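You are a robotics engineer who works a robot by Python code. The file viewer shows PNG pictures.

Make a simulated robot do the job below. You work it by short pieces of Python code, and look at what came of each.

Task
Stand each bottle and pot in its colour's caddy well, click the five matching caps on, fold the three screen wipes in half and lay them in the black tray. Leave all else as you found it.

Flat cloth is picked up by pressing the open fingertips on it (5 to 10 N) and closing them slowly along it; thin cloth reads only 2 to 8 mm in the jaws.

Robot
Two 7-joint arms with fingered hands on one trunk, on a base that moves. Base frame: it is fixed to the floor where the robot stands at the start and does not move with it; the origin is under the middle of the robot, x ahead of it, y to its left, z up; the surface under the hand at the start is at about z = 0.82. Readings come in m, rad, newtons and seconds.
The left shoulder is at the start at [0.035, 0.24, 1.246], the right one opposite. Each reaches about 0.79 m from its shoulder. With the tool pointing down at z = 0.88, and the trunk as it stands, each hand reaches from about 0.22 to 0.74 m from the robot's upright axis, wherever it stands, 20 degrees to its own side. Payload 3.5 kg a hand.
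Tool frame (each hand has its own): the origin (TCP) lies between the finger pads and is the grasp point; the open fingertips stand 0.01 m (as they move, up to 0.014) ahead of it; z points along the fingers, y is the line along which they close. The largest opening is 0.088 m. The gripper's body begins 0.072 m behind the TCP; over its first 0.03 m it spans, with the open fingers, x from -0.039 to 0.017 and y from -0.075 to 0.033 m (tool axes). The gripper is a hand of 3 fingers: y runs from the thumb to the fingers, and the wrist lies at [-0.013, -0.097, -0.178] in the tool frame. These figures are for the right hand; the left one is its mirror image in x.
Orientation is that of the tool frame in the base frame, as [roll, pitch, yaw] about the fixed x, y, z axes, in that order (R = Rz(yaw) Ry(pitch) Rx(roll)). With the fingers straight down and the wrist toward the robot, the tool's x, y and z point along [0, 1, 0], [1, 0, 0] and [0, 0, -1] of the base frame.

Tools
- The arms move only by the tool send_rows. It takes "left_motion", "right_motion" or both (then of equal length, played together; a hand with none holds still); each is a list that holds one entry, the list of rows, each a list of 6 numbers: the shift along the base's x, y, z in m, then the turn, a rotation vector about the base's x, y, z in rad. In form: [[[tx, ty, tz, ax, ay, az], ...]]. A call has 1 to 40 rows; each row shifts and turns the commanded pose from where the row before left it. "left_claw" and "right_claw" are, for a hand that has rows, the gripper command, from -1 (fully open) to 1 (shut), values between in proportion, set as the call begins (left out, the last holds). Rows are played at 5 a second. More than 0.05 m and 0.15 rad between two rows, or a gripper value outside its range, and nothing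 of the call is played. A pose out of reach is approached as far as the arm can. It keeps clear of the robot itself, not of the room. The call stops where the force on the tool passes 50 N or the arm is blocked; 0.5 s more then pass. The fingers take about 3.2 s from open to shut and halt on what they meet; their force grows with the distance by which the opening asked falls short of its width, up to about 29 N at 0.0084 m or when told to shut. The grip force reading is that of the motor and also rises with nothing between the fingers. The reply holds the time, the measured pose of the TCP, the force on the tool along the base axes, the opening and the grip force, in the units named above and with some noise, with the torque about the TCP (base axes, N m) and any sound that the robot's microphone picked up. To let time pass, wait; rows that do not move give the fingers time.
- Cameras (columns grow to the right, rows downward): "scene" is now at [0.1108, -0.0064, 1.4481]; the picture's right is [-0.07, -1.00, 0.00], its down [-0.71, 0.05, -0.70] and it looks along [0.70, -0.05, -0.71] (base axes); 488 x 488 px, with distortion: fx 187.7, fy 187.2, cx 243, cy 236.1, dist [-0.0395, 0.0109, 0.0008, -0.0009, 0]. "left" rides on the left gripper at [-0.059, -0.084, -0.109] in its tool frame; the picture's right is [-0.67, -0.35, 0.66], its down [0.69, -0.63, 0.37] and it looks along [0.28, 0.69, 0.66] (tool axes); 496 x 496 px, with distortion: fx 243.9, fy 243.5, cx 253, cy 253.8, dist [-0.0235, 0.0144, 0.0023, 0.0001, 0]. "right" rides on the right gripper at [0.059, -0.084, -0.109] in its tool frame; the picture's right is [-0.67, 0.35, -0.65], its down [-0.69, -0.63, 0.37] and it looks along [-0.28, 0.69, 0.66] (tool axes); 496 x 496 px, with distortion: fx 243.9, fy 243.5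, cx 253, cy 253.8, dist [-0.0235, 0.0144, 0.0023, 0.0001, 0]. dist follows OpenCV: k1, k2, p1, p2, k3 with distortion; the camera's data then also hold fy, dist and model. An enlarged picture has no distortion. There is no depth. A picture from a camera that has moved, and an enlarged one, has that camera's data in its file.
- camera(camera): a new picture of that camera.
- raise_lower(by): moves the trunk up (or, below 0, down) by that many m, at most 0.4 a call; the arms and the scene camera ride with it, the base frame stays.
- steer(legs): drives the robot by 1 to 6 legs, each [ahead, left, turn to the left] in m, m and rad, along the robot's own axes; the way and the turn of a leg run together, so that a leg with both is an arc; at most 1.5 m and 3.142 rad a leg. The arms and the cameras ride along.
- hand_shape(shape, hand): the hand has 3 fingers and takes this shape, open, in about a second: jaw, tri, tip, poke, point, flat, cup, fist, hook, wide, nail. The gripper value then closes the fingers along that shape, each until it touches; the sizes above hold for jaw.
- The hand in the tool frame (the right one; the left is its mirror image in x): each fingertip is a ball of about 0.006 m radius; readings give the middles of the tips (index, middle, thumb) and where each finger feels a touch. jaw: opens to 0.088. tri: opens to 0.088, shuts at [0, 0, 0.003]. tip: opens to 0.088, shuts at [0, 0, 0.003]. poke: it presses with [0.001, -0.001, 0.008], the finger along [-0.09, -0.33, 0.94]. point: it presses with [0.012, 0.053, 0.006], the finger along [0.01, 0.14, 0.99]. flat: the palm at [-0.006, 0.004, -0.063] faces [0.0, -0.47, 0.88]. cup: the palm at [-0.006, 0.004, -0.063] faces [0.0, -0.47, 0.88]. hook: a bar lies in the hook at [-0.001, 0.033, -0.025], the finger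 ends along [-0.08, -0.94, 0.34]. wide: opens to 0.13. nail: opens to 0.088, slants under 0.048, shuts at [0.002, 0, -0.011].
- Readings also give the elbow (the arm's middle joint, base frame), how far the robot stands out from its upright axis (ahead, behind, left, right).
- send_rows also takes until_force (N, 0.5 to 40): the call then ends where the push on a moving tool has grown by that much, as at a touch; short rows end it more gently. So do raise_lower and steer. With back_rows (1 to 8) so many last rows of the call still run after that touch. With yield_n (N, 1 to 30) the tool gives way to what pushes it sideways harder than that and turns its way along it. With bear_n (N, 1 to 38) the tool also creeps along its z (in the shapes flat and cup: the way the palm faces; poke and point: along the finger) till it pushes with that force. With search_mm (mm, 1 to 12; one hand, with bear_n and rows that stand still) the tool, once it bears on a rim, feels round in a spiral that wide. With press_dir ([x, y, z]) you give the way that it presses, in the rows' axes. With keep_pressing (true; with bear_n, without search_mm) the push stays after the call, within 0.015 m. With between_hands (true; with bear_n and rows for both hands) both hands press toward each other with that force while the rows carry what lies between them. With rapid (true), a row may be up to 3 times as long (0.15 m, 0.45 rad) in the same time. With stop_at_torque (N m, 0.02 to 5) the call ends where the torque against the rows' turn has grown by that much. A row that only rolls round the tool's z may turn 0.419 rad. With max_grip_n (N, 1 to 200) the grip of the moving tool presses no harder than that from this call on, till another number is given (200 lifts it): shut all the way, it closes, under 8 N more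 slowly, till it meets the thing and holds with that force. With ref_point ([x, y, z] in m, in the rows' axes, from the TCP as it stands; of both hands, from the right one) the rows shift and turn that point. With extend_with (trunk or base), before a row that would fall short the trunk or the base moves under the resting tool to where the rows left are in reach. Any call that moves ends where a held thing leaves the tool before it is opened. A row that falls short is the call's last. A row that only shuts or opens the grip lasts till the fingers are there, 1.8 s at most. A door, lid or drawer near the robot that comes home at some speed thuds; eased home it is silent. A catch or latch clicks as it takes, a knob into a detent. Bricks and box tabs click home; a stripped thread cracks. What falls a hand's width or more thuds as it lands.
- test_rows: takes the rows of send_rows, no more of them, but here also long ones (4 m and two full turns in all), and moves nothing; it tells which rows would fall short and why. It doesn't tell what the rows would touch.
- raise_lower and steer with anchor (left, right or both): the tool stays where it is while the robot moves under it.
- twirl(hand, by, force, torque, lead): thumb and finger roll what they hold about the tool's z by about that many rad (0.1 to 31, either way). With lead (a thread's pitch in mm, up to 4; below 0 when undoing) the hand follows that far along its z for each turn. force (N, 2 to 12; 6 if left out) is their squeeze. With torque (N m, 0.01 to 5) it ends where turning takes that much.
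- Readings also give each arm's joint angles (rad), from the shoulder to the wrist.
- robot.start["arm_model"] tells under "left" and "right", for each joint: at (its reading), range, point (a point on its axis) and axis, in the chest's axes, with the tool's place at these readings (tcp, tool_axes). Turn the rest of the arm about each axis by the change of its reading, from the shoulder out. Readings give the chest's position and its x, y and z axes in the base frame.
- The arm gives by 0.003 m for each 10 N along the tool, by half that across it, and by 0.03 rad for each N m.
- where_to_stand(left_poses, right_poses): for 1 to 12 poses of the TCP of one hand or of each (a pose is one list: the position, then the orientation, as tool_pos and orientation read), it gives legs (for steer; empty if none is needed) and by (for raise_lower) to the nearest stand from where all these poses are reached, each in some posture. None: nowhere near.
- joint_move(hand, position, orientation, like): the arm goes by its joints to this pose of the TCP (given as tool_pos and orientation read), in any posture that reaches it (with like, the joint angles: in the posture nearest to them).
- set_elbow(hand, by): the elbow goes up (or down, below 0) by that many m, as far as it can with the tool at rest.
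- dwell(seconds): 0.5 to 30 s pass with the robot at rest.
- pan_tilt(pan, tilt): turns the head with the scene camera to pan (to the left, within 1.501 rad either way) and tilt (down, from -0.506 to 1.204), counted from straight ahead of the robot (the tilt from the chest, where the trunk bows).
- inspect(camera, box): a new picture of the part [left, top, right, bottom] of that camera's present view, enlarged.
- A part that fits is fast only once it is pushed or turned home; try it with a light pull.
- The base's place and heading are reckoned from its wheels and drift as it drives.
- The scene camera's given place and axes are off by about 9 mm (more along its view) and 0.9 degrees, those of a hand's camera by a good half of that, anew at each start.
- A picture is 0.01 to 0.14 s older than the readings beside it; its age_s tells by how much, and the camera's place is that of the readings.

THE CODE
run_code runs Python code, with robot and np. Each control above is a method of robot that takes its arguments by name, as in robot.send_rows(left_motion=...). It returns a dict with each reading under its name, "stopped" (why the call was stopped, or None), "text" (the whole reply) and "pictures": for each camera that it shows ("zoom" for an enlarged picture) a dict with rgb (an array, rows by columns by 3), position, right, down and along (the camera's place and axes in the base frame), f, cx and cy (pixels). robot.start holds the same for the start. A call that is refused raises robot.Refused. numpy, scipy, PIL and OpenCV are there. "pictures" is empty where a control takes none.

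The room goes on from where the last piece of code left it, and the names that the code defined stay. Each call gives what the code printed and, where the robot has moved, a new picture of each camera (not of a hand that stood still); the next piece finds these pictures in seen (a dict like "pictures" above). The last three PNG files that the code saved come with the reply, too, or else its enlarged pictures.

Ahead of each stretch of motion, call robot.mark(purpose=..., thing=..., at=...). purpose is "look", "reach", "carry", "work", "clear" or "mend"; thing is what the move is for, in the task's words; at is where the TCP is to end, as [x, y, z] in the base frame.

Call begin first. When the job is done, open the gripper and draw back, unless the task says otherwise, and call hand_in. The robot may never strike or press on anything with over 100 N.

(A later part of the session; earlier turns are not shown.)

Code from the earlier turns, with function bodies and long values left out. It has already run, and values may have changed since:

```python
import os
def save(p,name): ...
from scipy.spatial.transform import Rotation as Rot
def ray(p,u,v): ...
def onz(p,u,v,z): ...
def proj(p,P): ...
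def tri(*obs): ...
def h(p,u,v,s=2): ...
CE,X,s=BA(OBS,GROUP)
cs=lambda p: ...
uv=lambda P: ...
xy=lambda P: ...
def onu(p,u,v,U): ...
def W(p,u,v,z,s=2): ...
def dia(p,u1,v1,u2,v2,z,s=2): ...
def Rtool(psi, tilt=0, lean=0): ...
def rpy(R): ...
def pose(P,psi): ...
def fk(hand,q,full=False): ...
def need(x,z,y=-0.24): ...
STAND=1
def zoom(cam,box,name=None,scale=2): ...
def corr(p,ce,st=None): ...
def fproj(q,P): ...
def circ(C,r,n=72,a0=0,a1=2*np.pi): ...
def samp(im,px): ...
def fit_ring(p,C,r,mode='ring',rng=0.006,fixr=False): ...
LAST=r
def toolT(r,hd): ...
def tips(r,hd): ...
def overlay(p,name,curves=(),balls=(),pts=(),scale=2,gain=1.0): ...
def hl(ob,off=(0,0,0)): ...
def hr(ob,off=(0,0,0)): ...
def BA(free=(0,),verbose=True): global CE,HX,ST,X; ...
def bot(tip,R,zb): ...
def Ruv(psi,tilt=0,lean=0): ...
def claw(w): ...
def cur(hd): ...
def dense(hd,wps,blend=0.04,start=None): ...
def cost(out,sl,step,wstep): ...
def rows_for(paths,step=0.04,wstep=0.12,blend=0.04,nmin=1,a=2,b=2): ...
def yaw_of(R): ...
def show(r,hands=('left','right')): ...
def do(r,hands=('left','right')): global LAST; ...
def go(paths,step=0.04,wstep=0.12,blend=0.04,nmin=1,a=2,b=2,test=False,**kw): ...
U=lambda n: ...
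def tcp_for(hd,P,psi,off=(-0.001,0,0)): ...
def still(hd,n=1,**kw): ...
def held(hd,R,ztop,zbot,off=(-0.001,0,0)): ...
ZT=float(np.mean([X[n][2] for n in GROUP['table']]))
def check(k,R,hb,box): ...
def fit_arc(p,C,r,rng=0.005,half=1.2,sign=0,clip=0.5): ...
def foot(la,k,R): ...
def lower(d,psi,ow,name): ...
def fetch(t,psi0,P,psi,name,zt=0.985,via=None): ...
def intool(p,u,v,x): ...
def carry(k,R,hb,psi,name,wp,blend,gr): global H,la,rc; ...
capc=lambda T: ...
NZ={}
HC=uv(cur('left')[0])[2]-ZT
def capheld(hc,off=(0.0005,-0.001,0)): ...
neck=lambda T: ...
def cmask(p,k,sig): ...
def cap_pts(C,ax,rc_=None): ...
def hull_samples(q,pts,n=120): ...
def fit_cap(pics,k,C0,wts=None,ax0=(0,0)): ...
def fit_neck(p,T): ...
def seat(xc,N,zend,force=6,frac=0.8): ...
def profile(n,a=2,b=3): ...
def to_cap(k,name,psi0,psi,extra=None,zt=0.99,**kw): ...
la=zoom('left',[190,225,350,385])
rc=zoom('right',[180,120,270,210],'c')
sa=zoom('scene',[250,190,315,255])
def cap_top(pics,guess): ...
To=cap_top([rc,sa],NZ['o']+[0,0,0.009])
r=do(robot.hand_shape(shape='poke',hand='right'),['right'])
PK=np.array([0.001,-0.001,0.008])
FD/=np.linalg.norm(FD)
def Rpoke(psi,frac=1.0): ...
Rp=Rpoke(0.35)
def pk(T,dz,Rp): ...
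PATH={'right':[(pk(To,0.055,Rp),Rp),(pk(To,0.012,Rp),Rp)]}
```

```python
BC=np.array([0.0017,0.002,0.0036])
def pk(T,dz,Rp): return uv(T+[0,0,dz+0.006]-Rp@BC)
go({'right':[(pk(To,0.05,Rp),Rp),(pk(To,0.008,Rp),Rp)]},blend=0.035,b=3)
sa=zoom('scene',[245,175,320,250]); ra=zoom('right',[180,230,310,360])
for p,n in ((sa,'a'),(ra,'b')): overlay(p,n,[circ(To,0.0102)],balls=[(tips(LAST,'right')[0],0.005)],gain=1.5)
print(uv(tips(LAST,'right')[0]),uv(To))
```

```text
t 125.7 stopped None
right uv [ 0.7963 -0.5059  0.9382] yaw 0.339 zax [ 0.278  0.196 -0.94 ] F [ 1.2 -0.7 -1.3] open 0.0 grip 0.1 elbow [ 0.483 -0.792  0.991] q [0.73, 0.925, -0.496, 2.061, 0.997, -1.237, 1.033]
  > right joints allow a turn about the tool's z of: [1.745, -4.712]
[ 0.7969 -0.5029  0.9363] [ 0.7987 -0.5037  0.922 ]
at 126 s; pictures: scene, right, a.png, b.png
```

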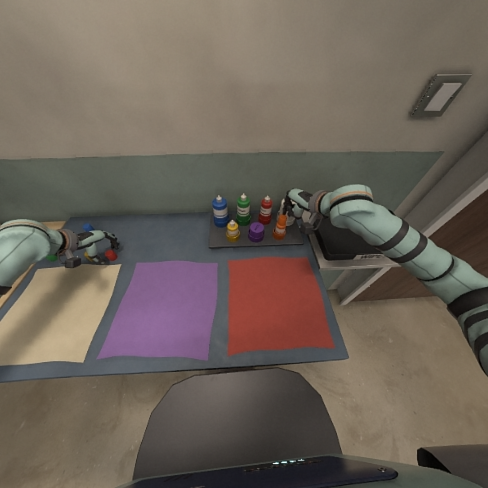

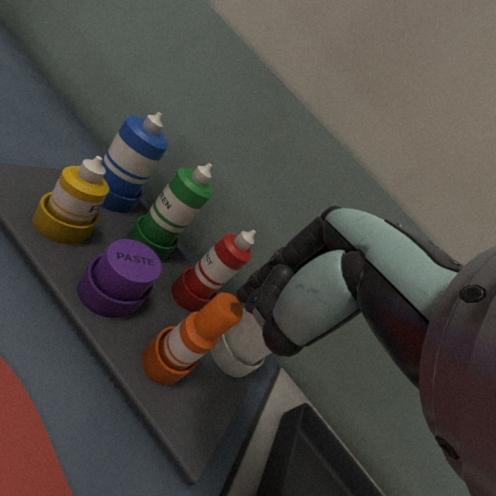

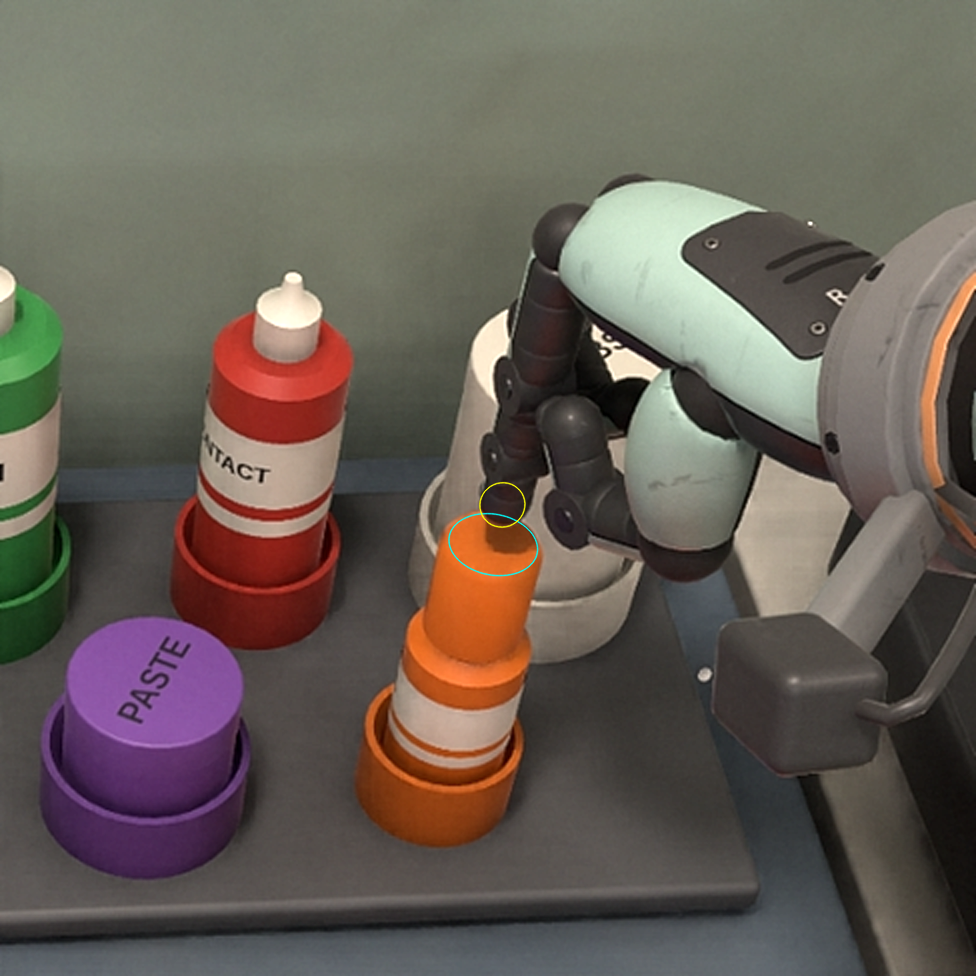

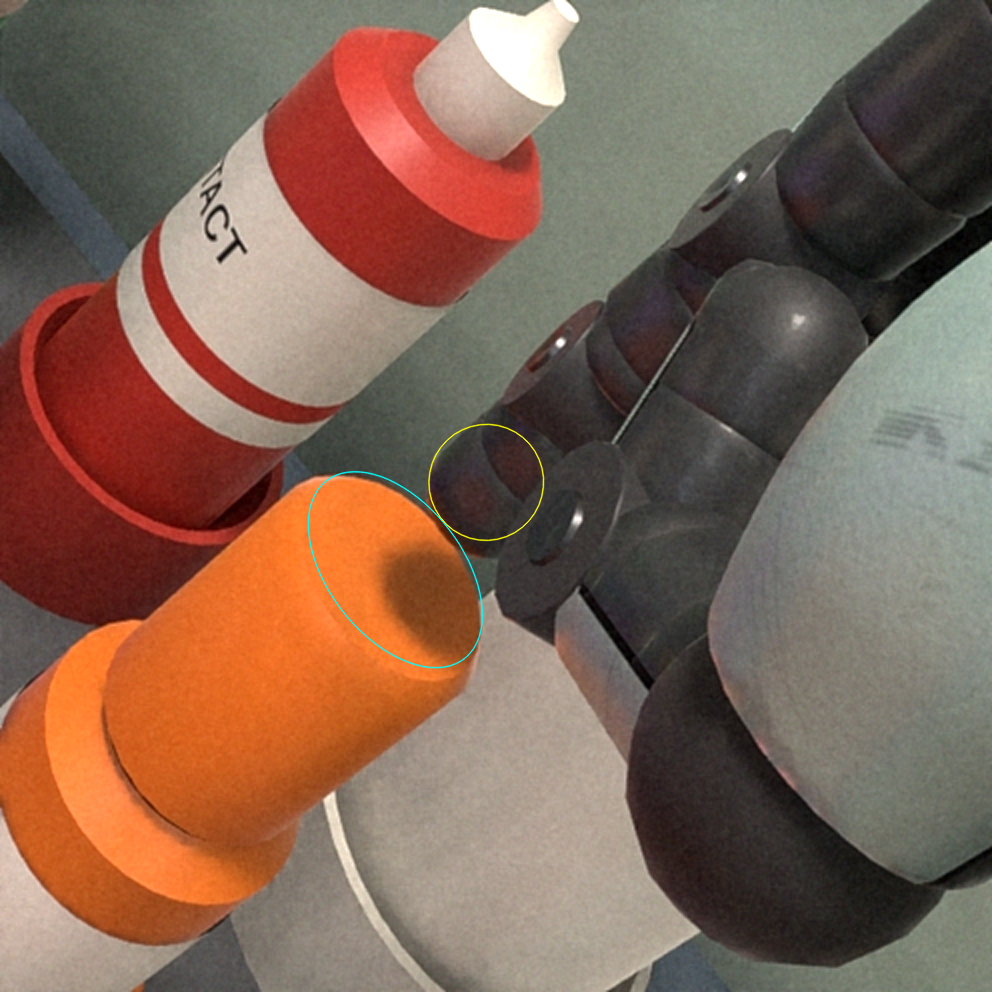

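```python
robot.mark(purpose='work',thing='orange cap',at=xy(pk(To,0,Rp)).tolist())
r=do(robot.send_rows(right_motion=[[[0.0003,0,-0.003,0,0,0]]*3+[[0,0,-0.002,0,0,0]]*10],until_force=32),['right']); print(r['right_fingertips'],uv(tips(r,'right')[0]))
sa=zoom('scene',[245,175,320,250],'a'); ra=zoom('right',[180,230,310,360],'b')
```

```text
t 129.1 stopped stopped in row 13 (right hand): the force on the tool changed by as much as was asked; the commanded pose now lies on the row's line, as far along as the tool got
right uv [ 0.7982 -0.5063  0.927 ] yaw 0.337 zax [ 0.291  0.204 -0.935] F [2.4 0.1 4.9] open 0.0 grip 0.0 elbow [ 0.478 -0.792  0.983] q [0.7, 0.911, -0.497, 2.046, 0.948, -1.185, 1.007]
  > right_touch: [[0.0027, 0.0011, 0.008], -, -]
  > right joints allow a turn about the tool's z of: [1.92, -4.712]
  > heard: snap
  > stopped in row 13 (right hand): the force on the tool changed by as much as was asked; the commanded pose now lies on the row's line, as far along as the tool got
[[0.0026, -0.0007, 0.0019], [-0.0081, -0.0037, -0.0397], [0.0045, -0.0033, -0.0348]] [ 0.7972 -0.5037  0.9252]
at 129 s; pictures: scene, right, a.png, b.png
```

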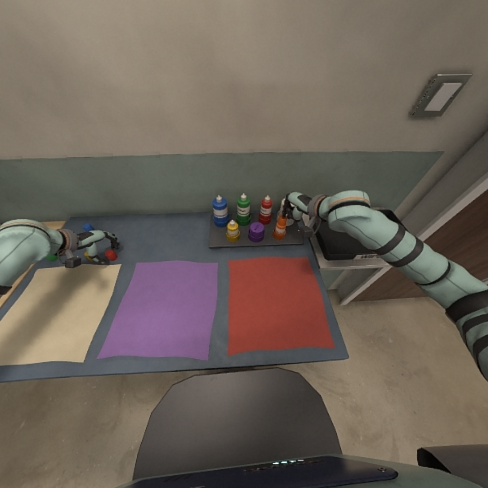

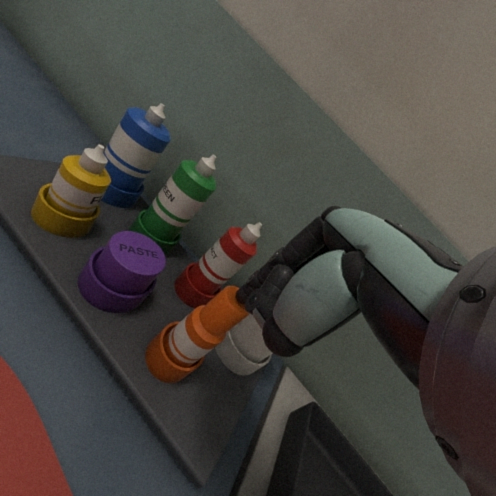

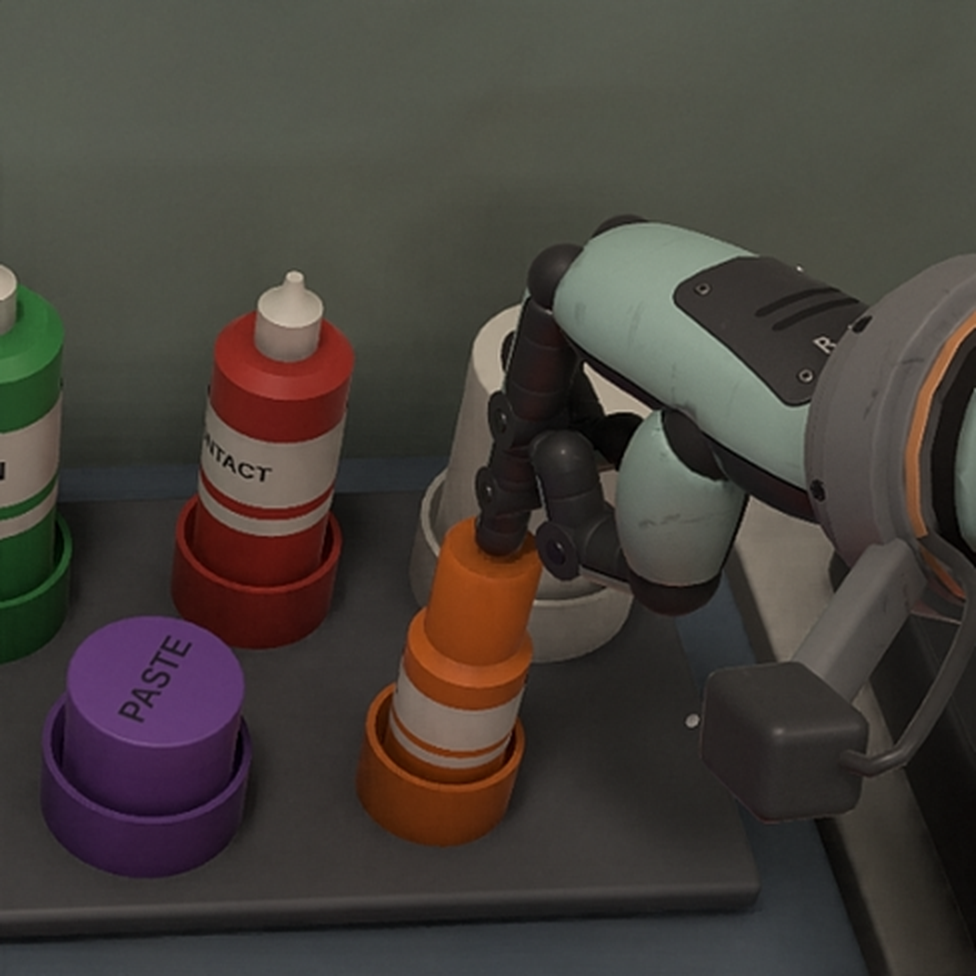

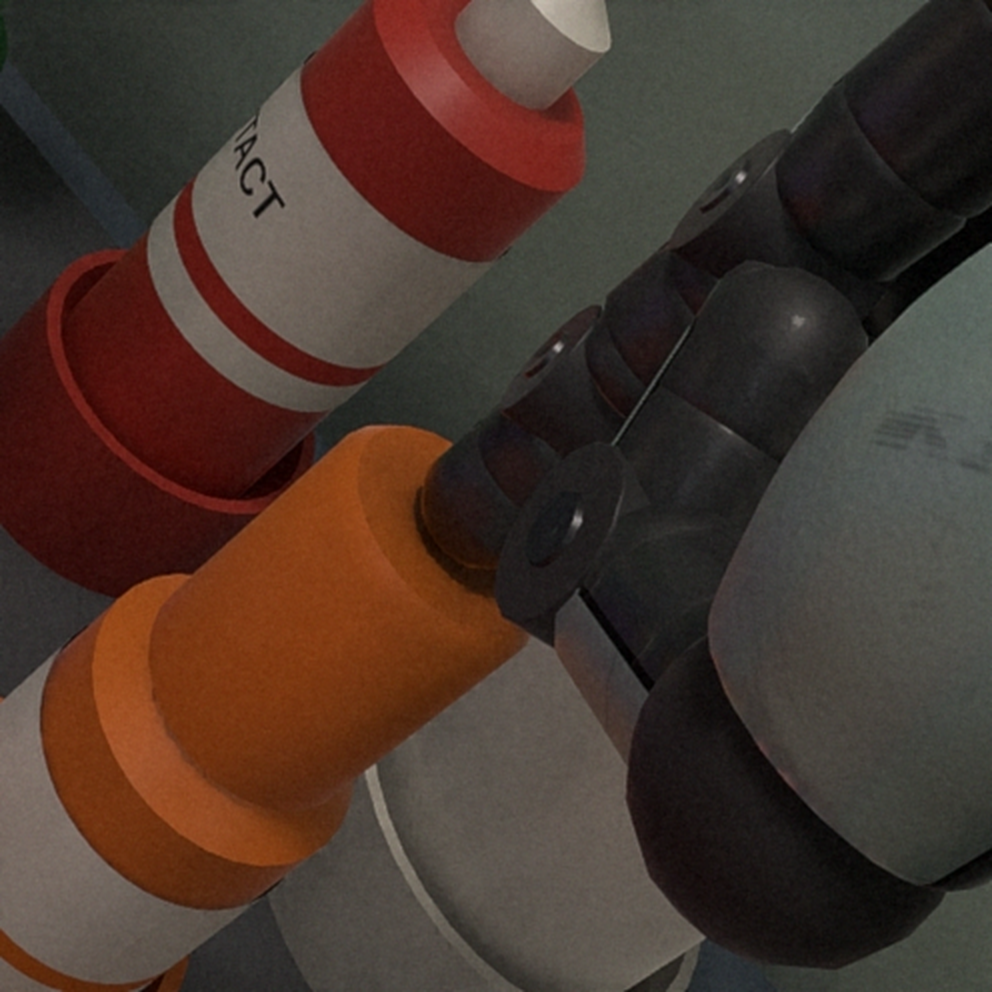

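```python
COFF=(-0.0015,-0.0012,0)
def grip_cap(k):
    global HC
    p=zoom('left',[190,225,350,385]); P,Rm=cur('left')
    c,rr,sco,ob=fit_ring(p,X[k+'cap']+[0,0,0.0012],0.0102,mode='edge',rng=0.004,fixr=True); loc=Rm.T@(c-P); print('cap in tool',loc,round(sco,2))
    dv=Rm@np.array([loc[0]-0.0012,loc[1]+0.0005,0]); dv[2]=0; assert np.linalg.norm(dv)<0.006
    r=do(robot.send_rows(left_motion=[[[*dv,0,0,0]]+[[0]*6]*5],left_claw=claw(0.004),max_grip_n=12),['left']); assert 0.01<r['left_opening']<0.026
    HC=uv(cur('left')[0])[2]-ZT
def cap_to(k,name,psi0,psi,extra=None,zt=1.0):
    t=uv(cur('left')[0]); w=tcp_for('left',uv(NZ[k])+[0,0,HC+0.006],psi,COFF)
    robot.mark(purpose='carry',thing=name,at=xy(w-[0,0,0.026]).tolist())
    paths={'left':[((t[0],t[1]-0.01,0.94),psi0),(((t[0]+w[0])/2-0.02,(t[1]+w[1])/2,zt),(psi0+psi)/2),((w[0],w[1],zt),psi),(w,psi)]}; bl={'left':[0.05,0.12,0.025]}
    if extra: paths['right']=extra[0]; bl['right']=extra[1]
    go(paths,blend=bl,b=3,step=0.045); return w
def zoom_at(cam,P,half,name=None):
    q=cs(dict(robot.camera(camera=cam)['pictures'][cam],cam=cam,stand=STAND)); u,v=fproj(q,P)[0]; n=q['rgb'].shape[0]
    u=np.clip(u,half,n-half-1); v=np.clip(v,half,n-half-1)
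    return zoom(cam,[u-half,v-half,u+half,v+half],name)
def cap_look(k):
    global la,rc,sa
    P,Rm=cur('left'); C0=P+Rm@[0.0015,-0.0012,HC]
    la=zoom('left',[210,240,340,370]); rc=zoom_at('right',C0,42); sa=zoom_at('scene',C0,33)
    xc=fit_cap([la,rc,sa],k,C0); print('in tool',Rm.T@(xc[:3]-P),'nozzle',uv(NZ[k])); cn=[]
    for p,n in ((la,'a'),(rc,'b'),(sa,'c')):
        c=fit_neck(p,NZ[k]); cn.append(c); print(n,'neck',uv(c)); overlay(p,n,cap_pts(xc[:3],xc[3:])+[circ(c,0.008)],gain=1.5)
    N=np.median(cn+[NZ[k]],axis=0); N[2]=NZ[k][2]; print('offset',uv(N-xc[:3])); return xc,N
grip_cap('r')
tr=uv(cur('right')[0]); Rpark=Rpoke(0.7)
w=cap_to('r','red cap',-0.3,-0.5,extra=([(tr+[0,0,0.05],Rp),((0.77,-0.71,0.985),Rpark)],0.04),zt=1.005)
xc,N=cap_look('r')
```

```text
cap in tool [-0.0013  0.0005 -0.0054] 0.32
t 130.8 stopped None
left uv [0.7519 0.0237 0.8442] yaw -0.305 zax [ 0.002 -0.    -1.   ] F [-1.  -0.3 -0.1] open 0.0179 grip 8.1 elbow [0.388 0.146 0.987] q [0.358, 1.054, -0.141, 1.812, 1.4, -1.299, 0.449]
  > left_mean force: [-0.65, -0.53, -0.09]
  > left_touch: [[-0.003, 0.0098, 0.0027], [0.0091, 0.0101, 0.0031], [0.0002, -0.0108, 0.0019]]
  > right_mean force: [1.34, -0.48, 4.96]
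  > right_touch: [[0.0022, 0.0011, 0.0069], -, -]
  > left joints allow a turn about the tool's z of: [4.363, -2.967]
t 135.5 stopped None
left uv [ 0.8724 -0.4679  0.9703] yaw -0.503 zax [-0.004 -0.    -1.   ] F [-0.9 -0.7  0.2] open 0.0163 grip 8.6 elbow [ 0.609 -0.192  1.098] q [1.573, 0.105, -0.808, 0.89, 1.215, -1.452, 0.897]
right uv [ 0.7708 -0.7097  0.9827] yaw 0.679 zax [ 0.196  0.282 -0.939] F [ 0.2  0.8 -1.6] open 0.0 grip 0.1 elbow [ 0.391 -0.869  1.063] q [0.403, 1.312, -0.04, 1.696, 2.171, -1.098, -0.229]
  > left_touch: [[-0.0031, 0.0095, 0.0028], [0.0079, 0.0084, 0.0032], [0.0021, -0.0121, 0.0026]]
  > left joints allow a turn about the tool's z of: [0.698, -0.698]
  > right joints allow a turn about the tool's z of: [2.094, -1.222]
cap fit [ 0.8724 -0.4658  0.9472] lean [0.0774 0.0072] [0.37 0.24 0.33]
in tool [ 0.0019 -0.0009  0.0231] nozzle [ 0.8716 -0.4659  0.9429]
a neck [ 0.8719 -0.4665  0.9339]
b neck [ 0.8706 -0.4669  0.9339]
c neck [ 0.8718 -0.4661  0.9339]
offset [-0.0008 -0.0005 -0.0043]
at 135 s; pictures: scene, right, left, a.png, b.png, c.png
```

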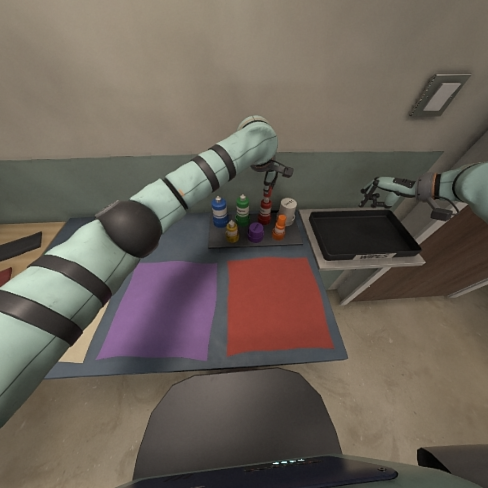

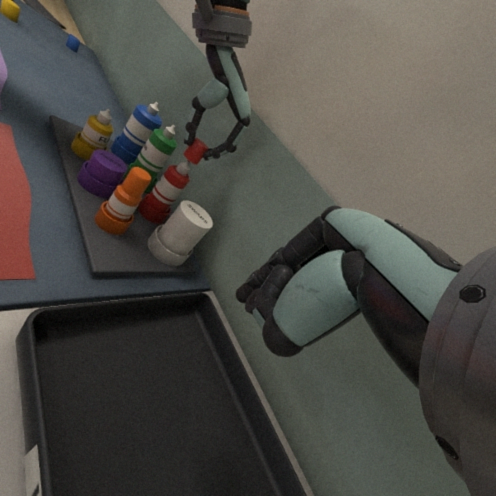

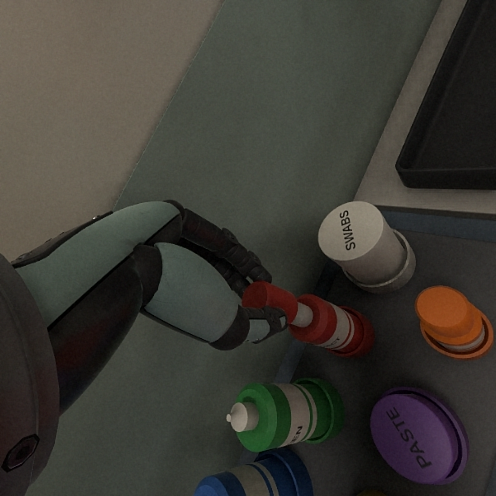

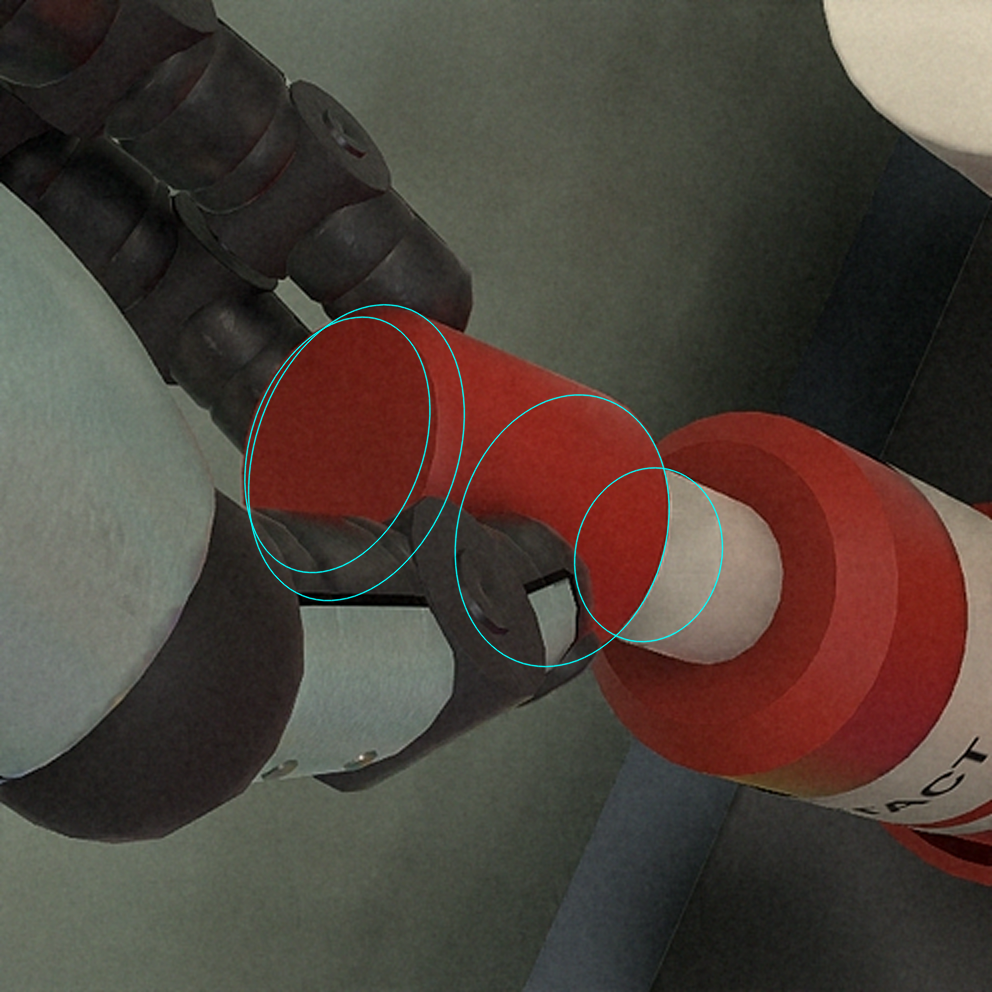

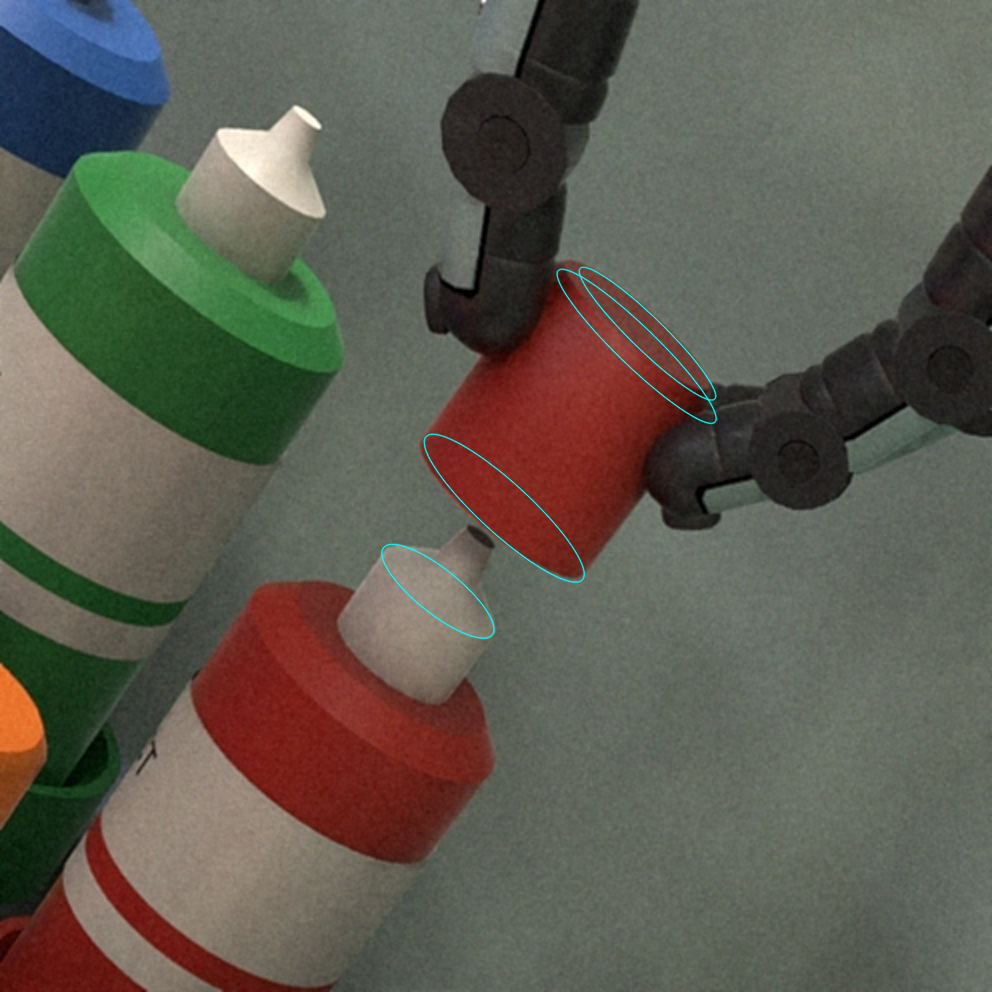

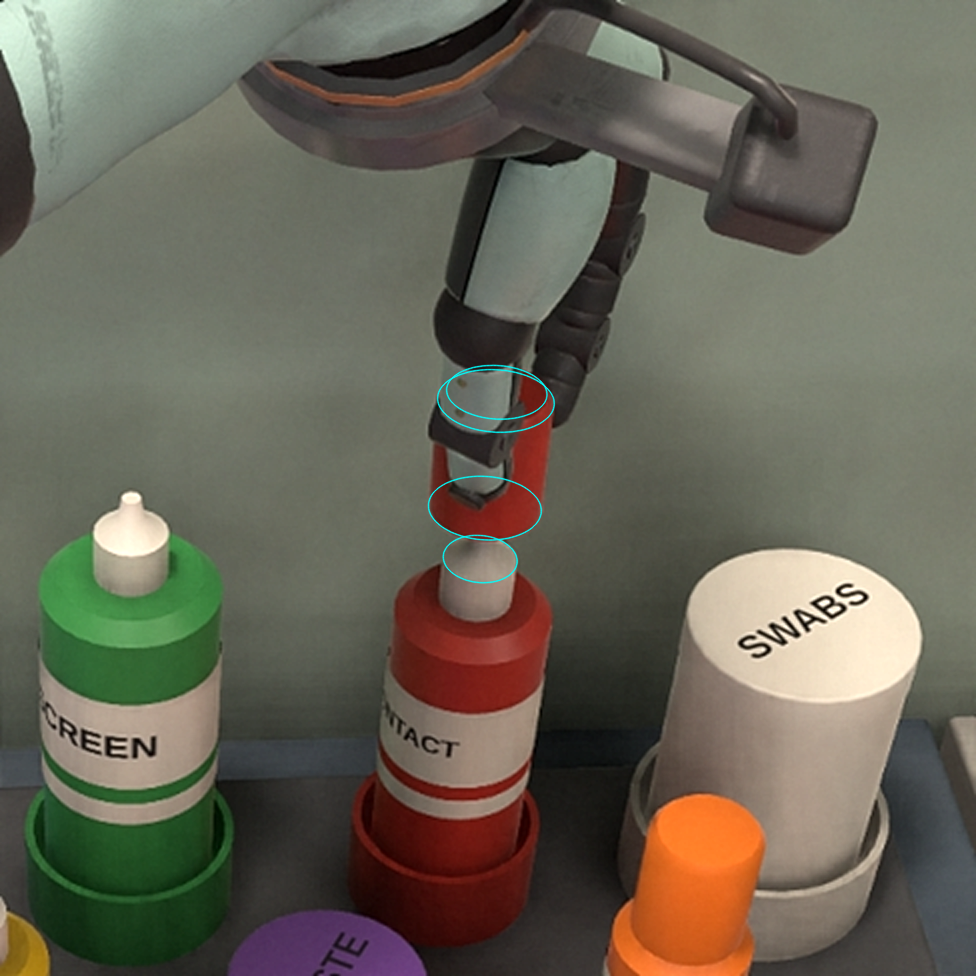

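```python
def set_cap(k,name,frac=0.6):
    global rc
    P0=cur('left')[0]; loc=seat(xc,N,N[2]-0.0225,force=5,frac=frac)
    P2,Rm2=cur('left'); dep=N[2]-(P2+Rm2@loc)[2]; assert dep>0.0165,dep
    robot.mark(purpose='clear',thing=name,at=(P2+[0,0,0.06]).tolist())
    still('left',1,left_claw=claw(0.040))
def to_cap(k,name,psi0,psi,extra=None,zt=0.99,**kw):
    t=uv(cur('left')[0]); g=tcp_for('left',U(k+'cap')-[0,0,0.004],psi,(-0.001,-0.002,0))
    robot.mark(purpose='reach',thing=name,at=xy(g).tolist())
    paths={'left':[((t[0],t[1],zt),psi0),(((t[0]+g[0])/2-0.02,(t[1]+g[1])/2+0.05,zt),(psi0+psi)/2),((g[0],g[1],0.90),psi),(g,psi)]}; bl={'left':[0.025,0.12,0.03]}
    if extra: paths['right']=extra[0]; bl['right']=extra[1]
    go(paths,blend=bl,b=4,step=0.045,**kw); return g
set_cap('r','red cap',0.5)
g=to_cap('y','yellow cap',-0.5,-0.1,zt=1.0)
rc=zoom_at('right',NZ['r']-[0,0,0.02],50,'a')
```

```text
t 137.9 stopped stopped in row 8 (left hand): the force on the tool changed by as much as was asked; the commanded pose now lies on the row's line, as far along as the tool got
left uv [ 0.8706 -0.4692  0.9468] yaw -0.502 zax [ 0.036 -0.    -0.999] F [-1.5 -1.3  2.7] open 0.0154 grip 11.2 elbow [ 0.607 -0.185  1.081] q [1.515, 0.108, -0.845, 0.942, 1.133, -1.396, 0.918]
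  > left_touch: [[-0.0047, 0.0085, 0.0033], [0.008, 0.0092, 0.003], [0.0022, -0.0124, 0.0022]]
  > left joints allow a turn about the tool's z of: [0.698, -0.698]
  > stopped in row 8 (left hand): the force on the tool changed by as much as was asked; the commanded pose now lies on the row's line, as far along as the tool got
cap mouth [ 0.8715 -0.4671  0.9237] below tip 0.019225722631204256
t 139.3 stopped None
left uv [ 0.8703 -0.4683  0.946 ] yaw -0.502 zax [ 0.034  0.001 -0.999] F [-2.  -1.3  0.4] open 0.038 grip 0.1 elbow [ 0.607 -0.184  1.08 ] q [1.511, 0.112, -0.845, 0.951, 1.133, -1.4, 0.923]
  > left_mean force: [-1.5, -1.77, 1.36]
  > right_mean force: [0.23, 0.37, -0.02]
  > left joints allow a turn about the tool's z of: [0.698, -0.698]
t 144.1 stopped None
left uv [0.7556 0.0864 0.8452] yaw -0.103 zax [ 0.004  0.009 -1.   ] F [-1.2 -0.  -1. ] open 0.0382 grip 0.1 elbow [0.375 0.161 1.007] q [0.314, 1.136, -0.117, 1.726, 1.353, -1.216, 0.536]
  > left joints allow a turn about the tool's z of: [4.363, -1.571]
at 144 s; pictures: scene, left, a.png
```

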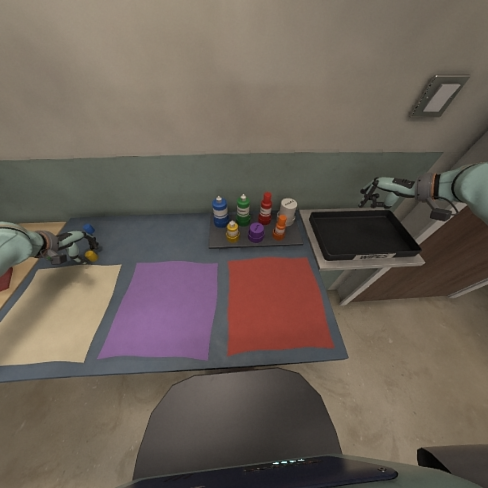

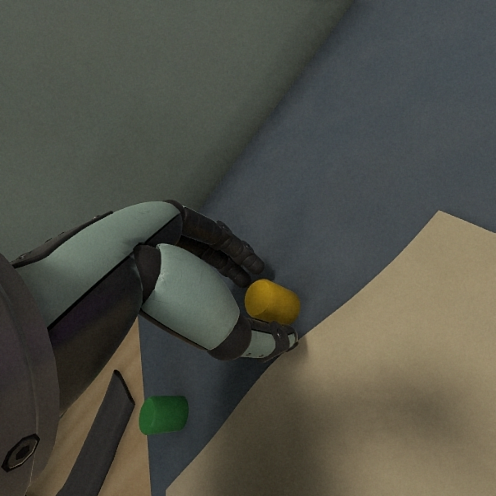

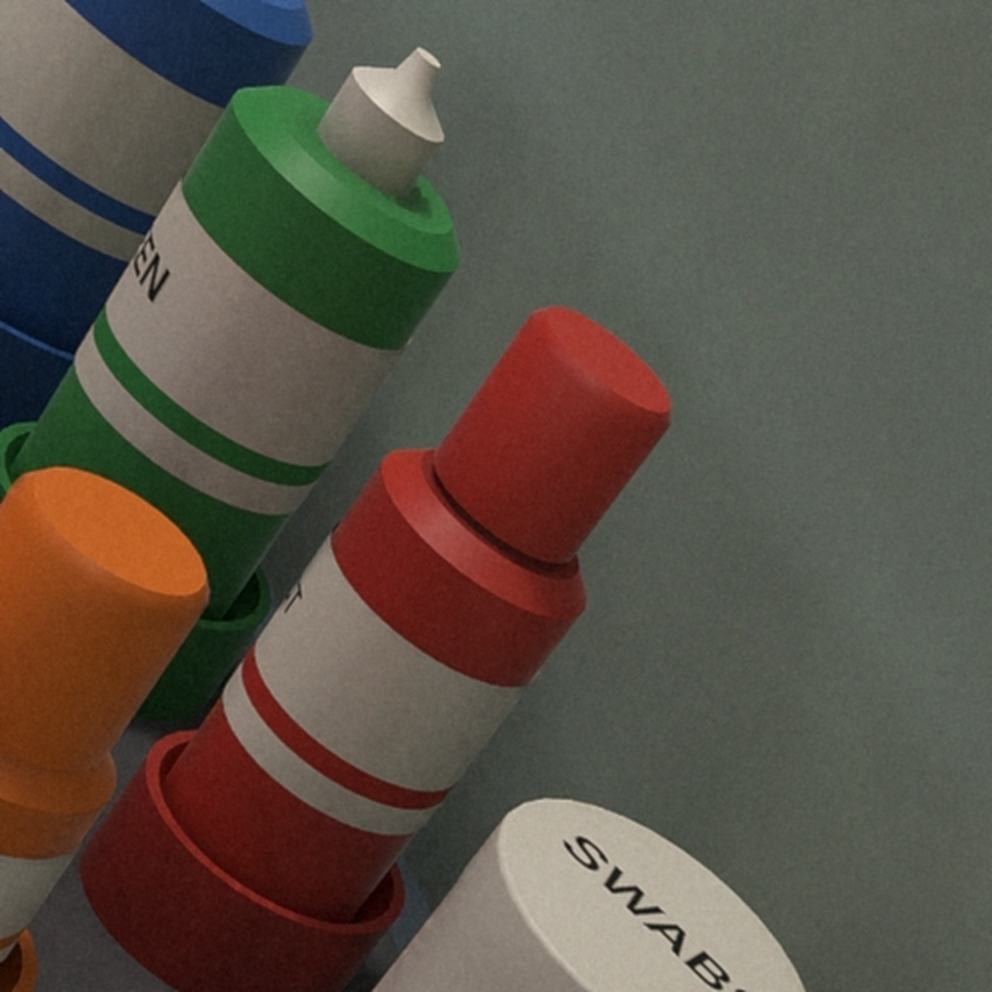

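```python
def grip_cap(k):
    global HC
    p=zoom('left',[190,225,350,385]); P,Rm=cur('left')
    c,rr,sco,ob=fit_ring(p,X[k+'cap']+[0,0,0.0012],0.0102,mode='edge',rng=0.004,fixr=True); loc=Rm.T@(c-P); print('cap in tool',loc,round(sco,2))
    dv=Rm@np.array([loc[0]-0.0012,loc[1]+0.0005,0]); dv[2]=0; assert np.linalg.norm(dv)<0.006
    rows=[[0]*6] if abs(loc[0]-0.0012)<0.0013 and abs(loc[1]+0.0005)<0.002 else [[*dv,0,0,0]]+[[0]*6]*5
    r=do(robot.send_rows(left_motion=[rows],left_claw=claw(0.004),max_grip_n=12),['left']); assert 0.01<r['left_opening']<0.026
    HC=uv(cur('left')[0])[2]-ZT
grip_cap('y')
w=cap_to('y','yellow cap',-0.1,-0.15,zt=0.975)
xc,N=cap_look('y')
```

```text
cap in tool [ 0.0005 -0.0008 -0.005 ] 0.36
t 145.8 stopped None
left uv [0.7556 0.0864 0.8452] yaw -0.103 zax [ 0.004  0.009 -1.   ] F [-1.4 -0.3 -0.9] open 0.0173 grip 8.2 elbow [0.375 0.161 1.007] q [0.314, 1.136, -0.117, 1.726, 1.353, -1.216, 0.536]
  > left_mean force: [-1.27, -0.44, -0.89]
  > left_touch: [[-0.0047, 0.01, 0.003], [0.0078, 0.0097, 0.0034], [0.0009, -0.0106, 0.0021]]
  > right_mean force: [0.53, 0.0, -0.43]
  > left joints allow a turn about the tool's z of: [4.363, -1.571]
t 149.9 stopped None
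left uv [ 0.803  -0.354   0.9416] yaw -0.141 zax [-0.004 -0.002 -1.   ] F [-1.9 -1.3  0.4] open 0.0163 grip 8.9 elbow [ 0.603 -0.069  1.043] q [1.297, 0.445, -0.88, 1.642, 1.255, -1.923, 1.67]
  > left_touch: [[-0.0032, 0.0103, 0.0026], [0.0077, 0.0107, 0.0029], [0.0015, -0.0117, 0.0022]]
  > left joints allow a turn about the tool's z of: [2.094, -0.873]
cap fit [ 0.8031 -0.3529  0.9174] lean [0.054  0.0151] [0.35 0.27 0.36]
in tool [0.0012 0.0001 0.0242] nozzle [ 0.8013 -0.3517  0.9129]
a neck [ 0.8014 -0.3516  0.9039]
b neck [ 0.7999 -0.3532  0.9039]
c neck [ 0.8014 -0.3516  0.9039]
offset [-0.0018  0.0012 -0.0045]
at 150 s; pictures: scene, left, a.png, b.png, c.png
```

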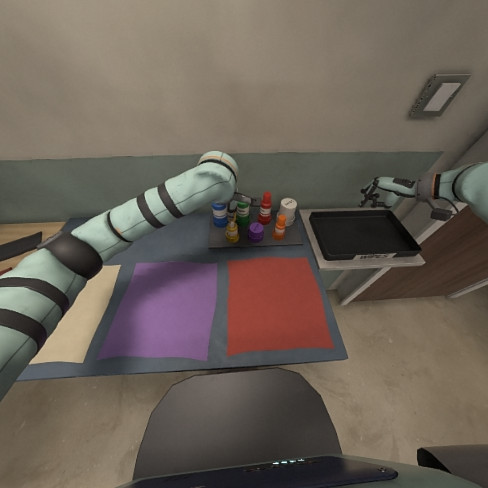

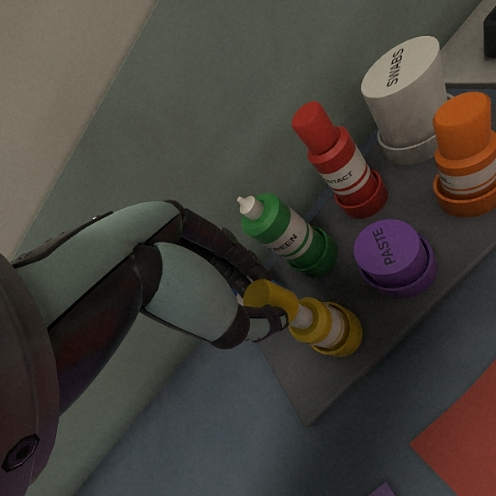

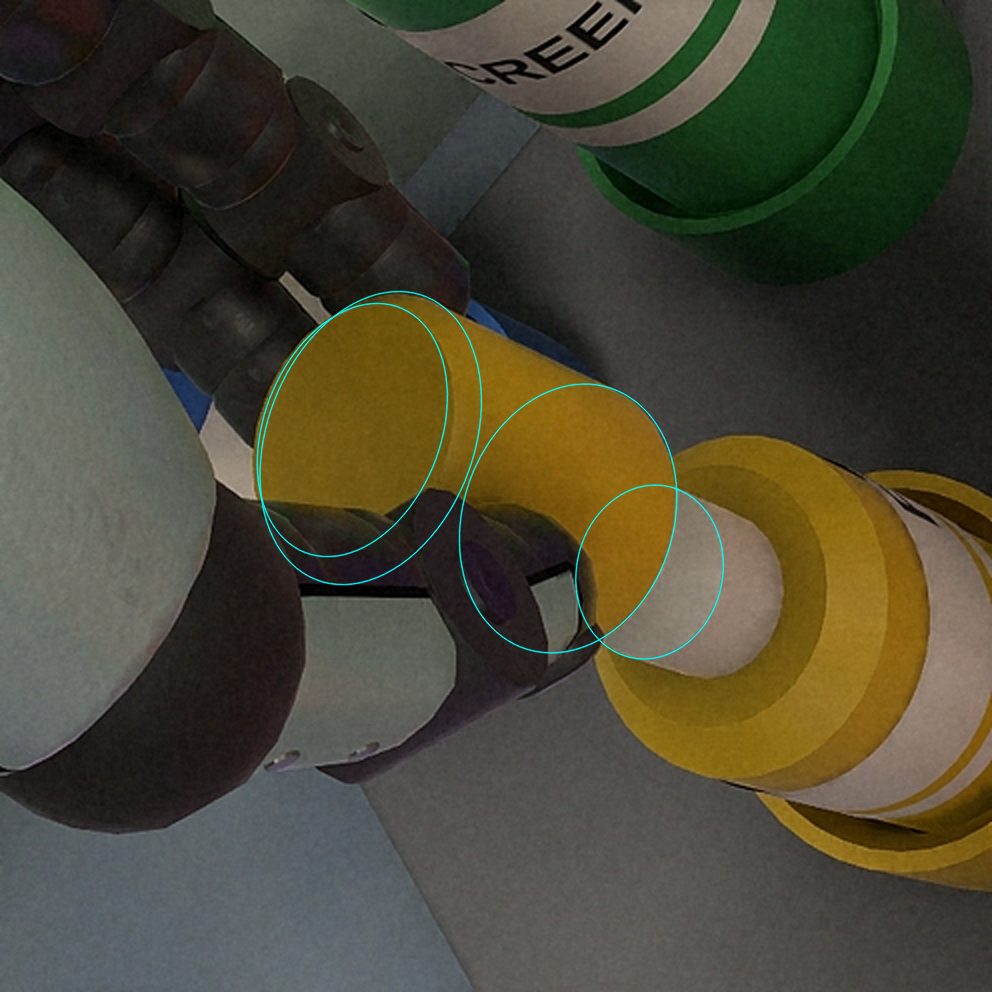

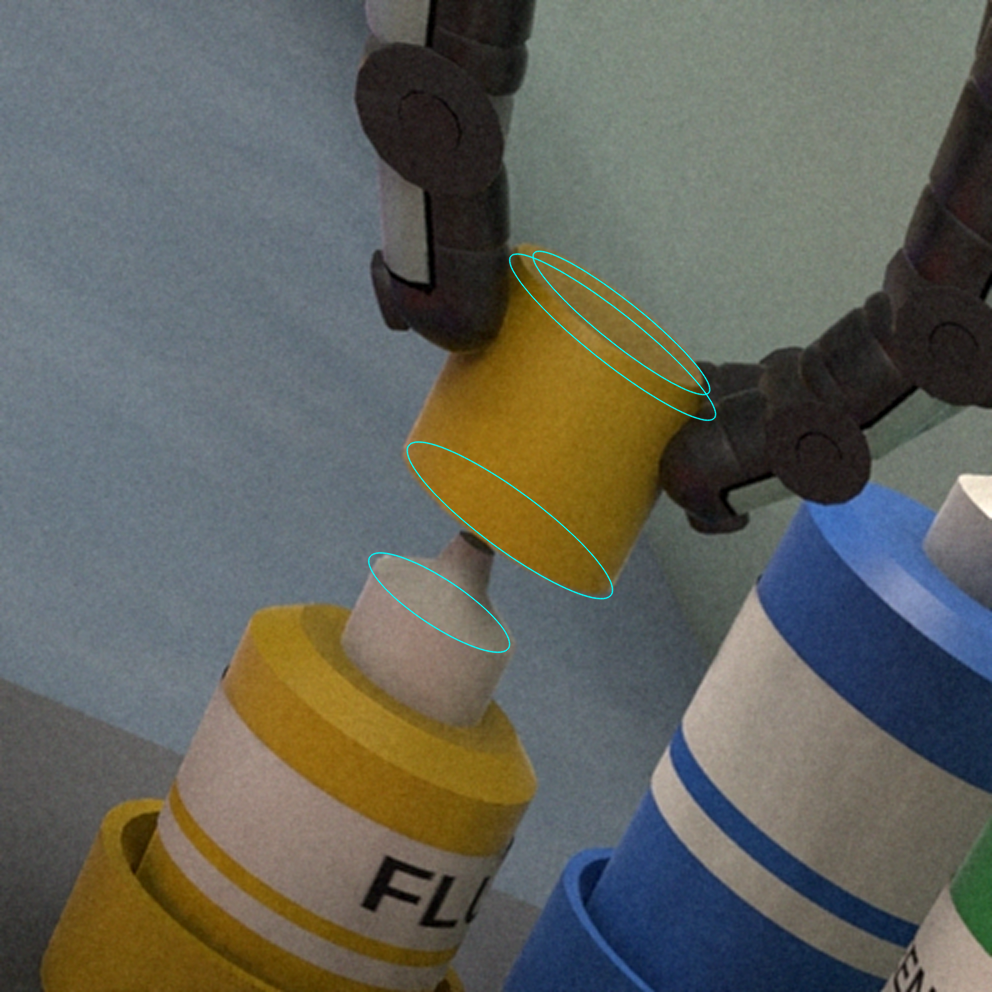

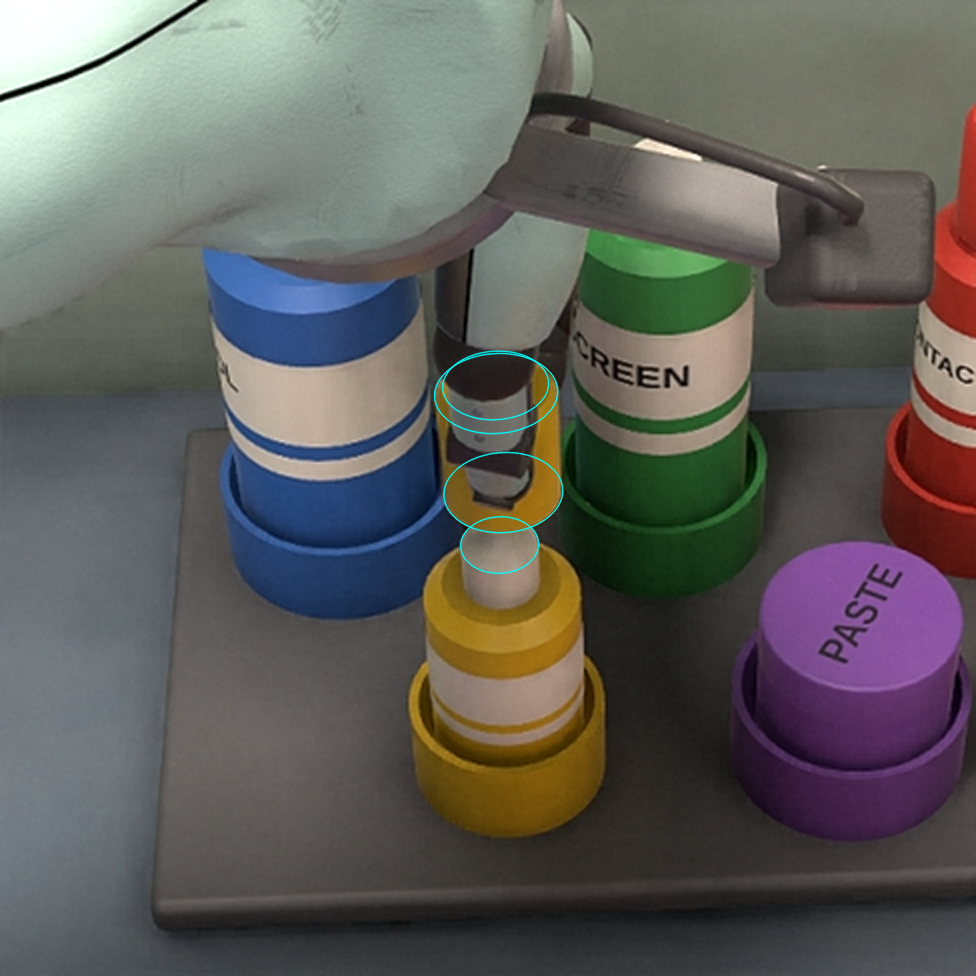

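```python
set_cap('y','yellow cap',0.5)
g=to_cap('g','green cap',-0.15,0.2,zt=0.975)
rcy=zoom_at('right',NZ['y']-[0,0,0.02],45,'d')
grip_cap('g')
w=cap_to('g','green cap',0.2,-0.4,zt=1.015)
xc,N=cap_look('g'); os.utime('d.png')
```

```text
t 151.8 stopped None
left uv [ 0.7998 -0.3528  0.9173] yaw -0.150 zax [ 0.028  0.005 -1.   ] F [ 0.3 -0.7  3.5] open 0.0163 grip 12.1 elbow [ 0.596 -0.065  1.028] q [1.246, 0.445, -0.913, 1.663, 1.155, -1.866, 1.656]
  > left_touch: [[-0.0032, 0.0105, 0.003], [0.008, 0.0102, 0.003], [0.0008, -0.0113, 0.0021]]
  > left joints allow a turn about the tool's z of: [2.269, -0.873]
cap mouth [ 0.8007 -0.3515  0.8931] below tip 0.019764218984661408
t 154.2 stopped None
left uv [ 0.8006 -0.3526  0.9176] yaw -0.148 zax [ 0.026  0.005 -1.   ] F [-0.5 -0.7 -0.3] open 0.0393 grip 0.1 elbow [ 0.596 -0.065  1.028] q [1.248, 0.445, -0.913, 1.663, 1.159, -1.869, 1.656]
  > left_mean force: [-0.44, -0.8, -0.22]
  > right_mean force: [2.38, -1.13, -0.19]
  > left joints allow a turn about the tool's z of: [2.269, -0.873]
t 158.9 stopped None
left uv [0.7622 0.2122 0.8422] yaw 0.199 zax [-0.003 -0.004 -1.   ] F [-1.1 -1.6  0.6] open 0.0397 grip 0.0 elbow [0.378 0.168 1.027] q [0.335, 1.206, -0.087, 1.4, 1.391, -1.121, 0.504]
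  > left joints allow a turn about the tool's z of: [1.222, -2.269]
cap in tool [ 0.0002 -0.0006 -0.0076] 0.32
t 160.6 stopped None
left uv [0.7622 0.2123 0.8421] yaw 0.199 zax [-0.003 -0.004 -1.   ] F [-1.2 -1.5  0.3] open 0.0179 grip 8.2 elbow [0.378 0.168 1.027] q [0.335, 1.206, -0.087, 1.398, 1.391, -1.121, 0.504]
  > left_mean force: [-0.9, -1.81, 0.65]
  > left_touch: [[-0.0045, 0.011, 0.0034], [0.0059, 0.0102, 0.0031], [0.0002, -0.011, 0.002]]
  > right_mean force: [0.52, -0.33, 0.42]
  > left joints allow a turn about the tool's z of: [1.222, -2.269]
t 165.4 stopped None
left uv [ 0.8739 -0.3925  0.9793] yaw -0.398 zax [ 0.006  0.005 -1.   ] F [-1.4 -0.1  0.3] open 0.0169 grip 11.6 elbow [ 0.618 -0.121  1.085] q [1.471, 0.319, -0.815, 1.194, 1.262, -1.599, 1.08]
  > left_touch: [[-0.0032, 0.0116, 0.0029], [0.0064, 0.01, 0.0025], [-0.0001, -0.0115, 0.0009]]
  > left joints allow a turn about the tool's z of: [1.047, -1.222]
cap fit [ 0.8745 -0.3922  0.9576] lean [0.0549 0.0085] [0.17 0.09 0.13]
in tool [0.0004 0.0003 0.0217] nozzle [ 0.8729 -0.3902  0.9529]
a neck [ 0.8727 -0.3902  0.9439]
b neck [ 0.8706 -0.3921  0.9439]
c neck [ 0.8729 -0.3902  0.9439]
offset [-0.0017  0.002  -0.0046]
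at 165 s; pictures: scene, left, b.png, c.png, d.png
```

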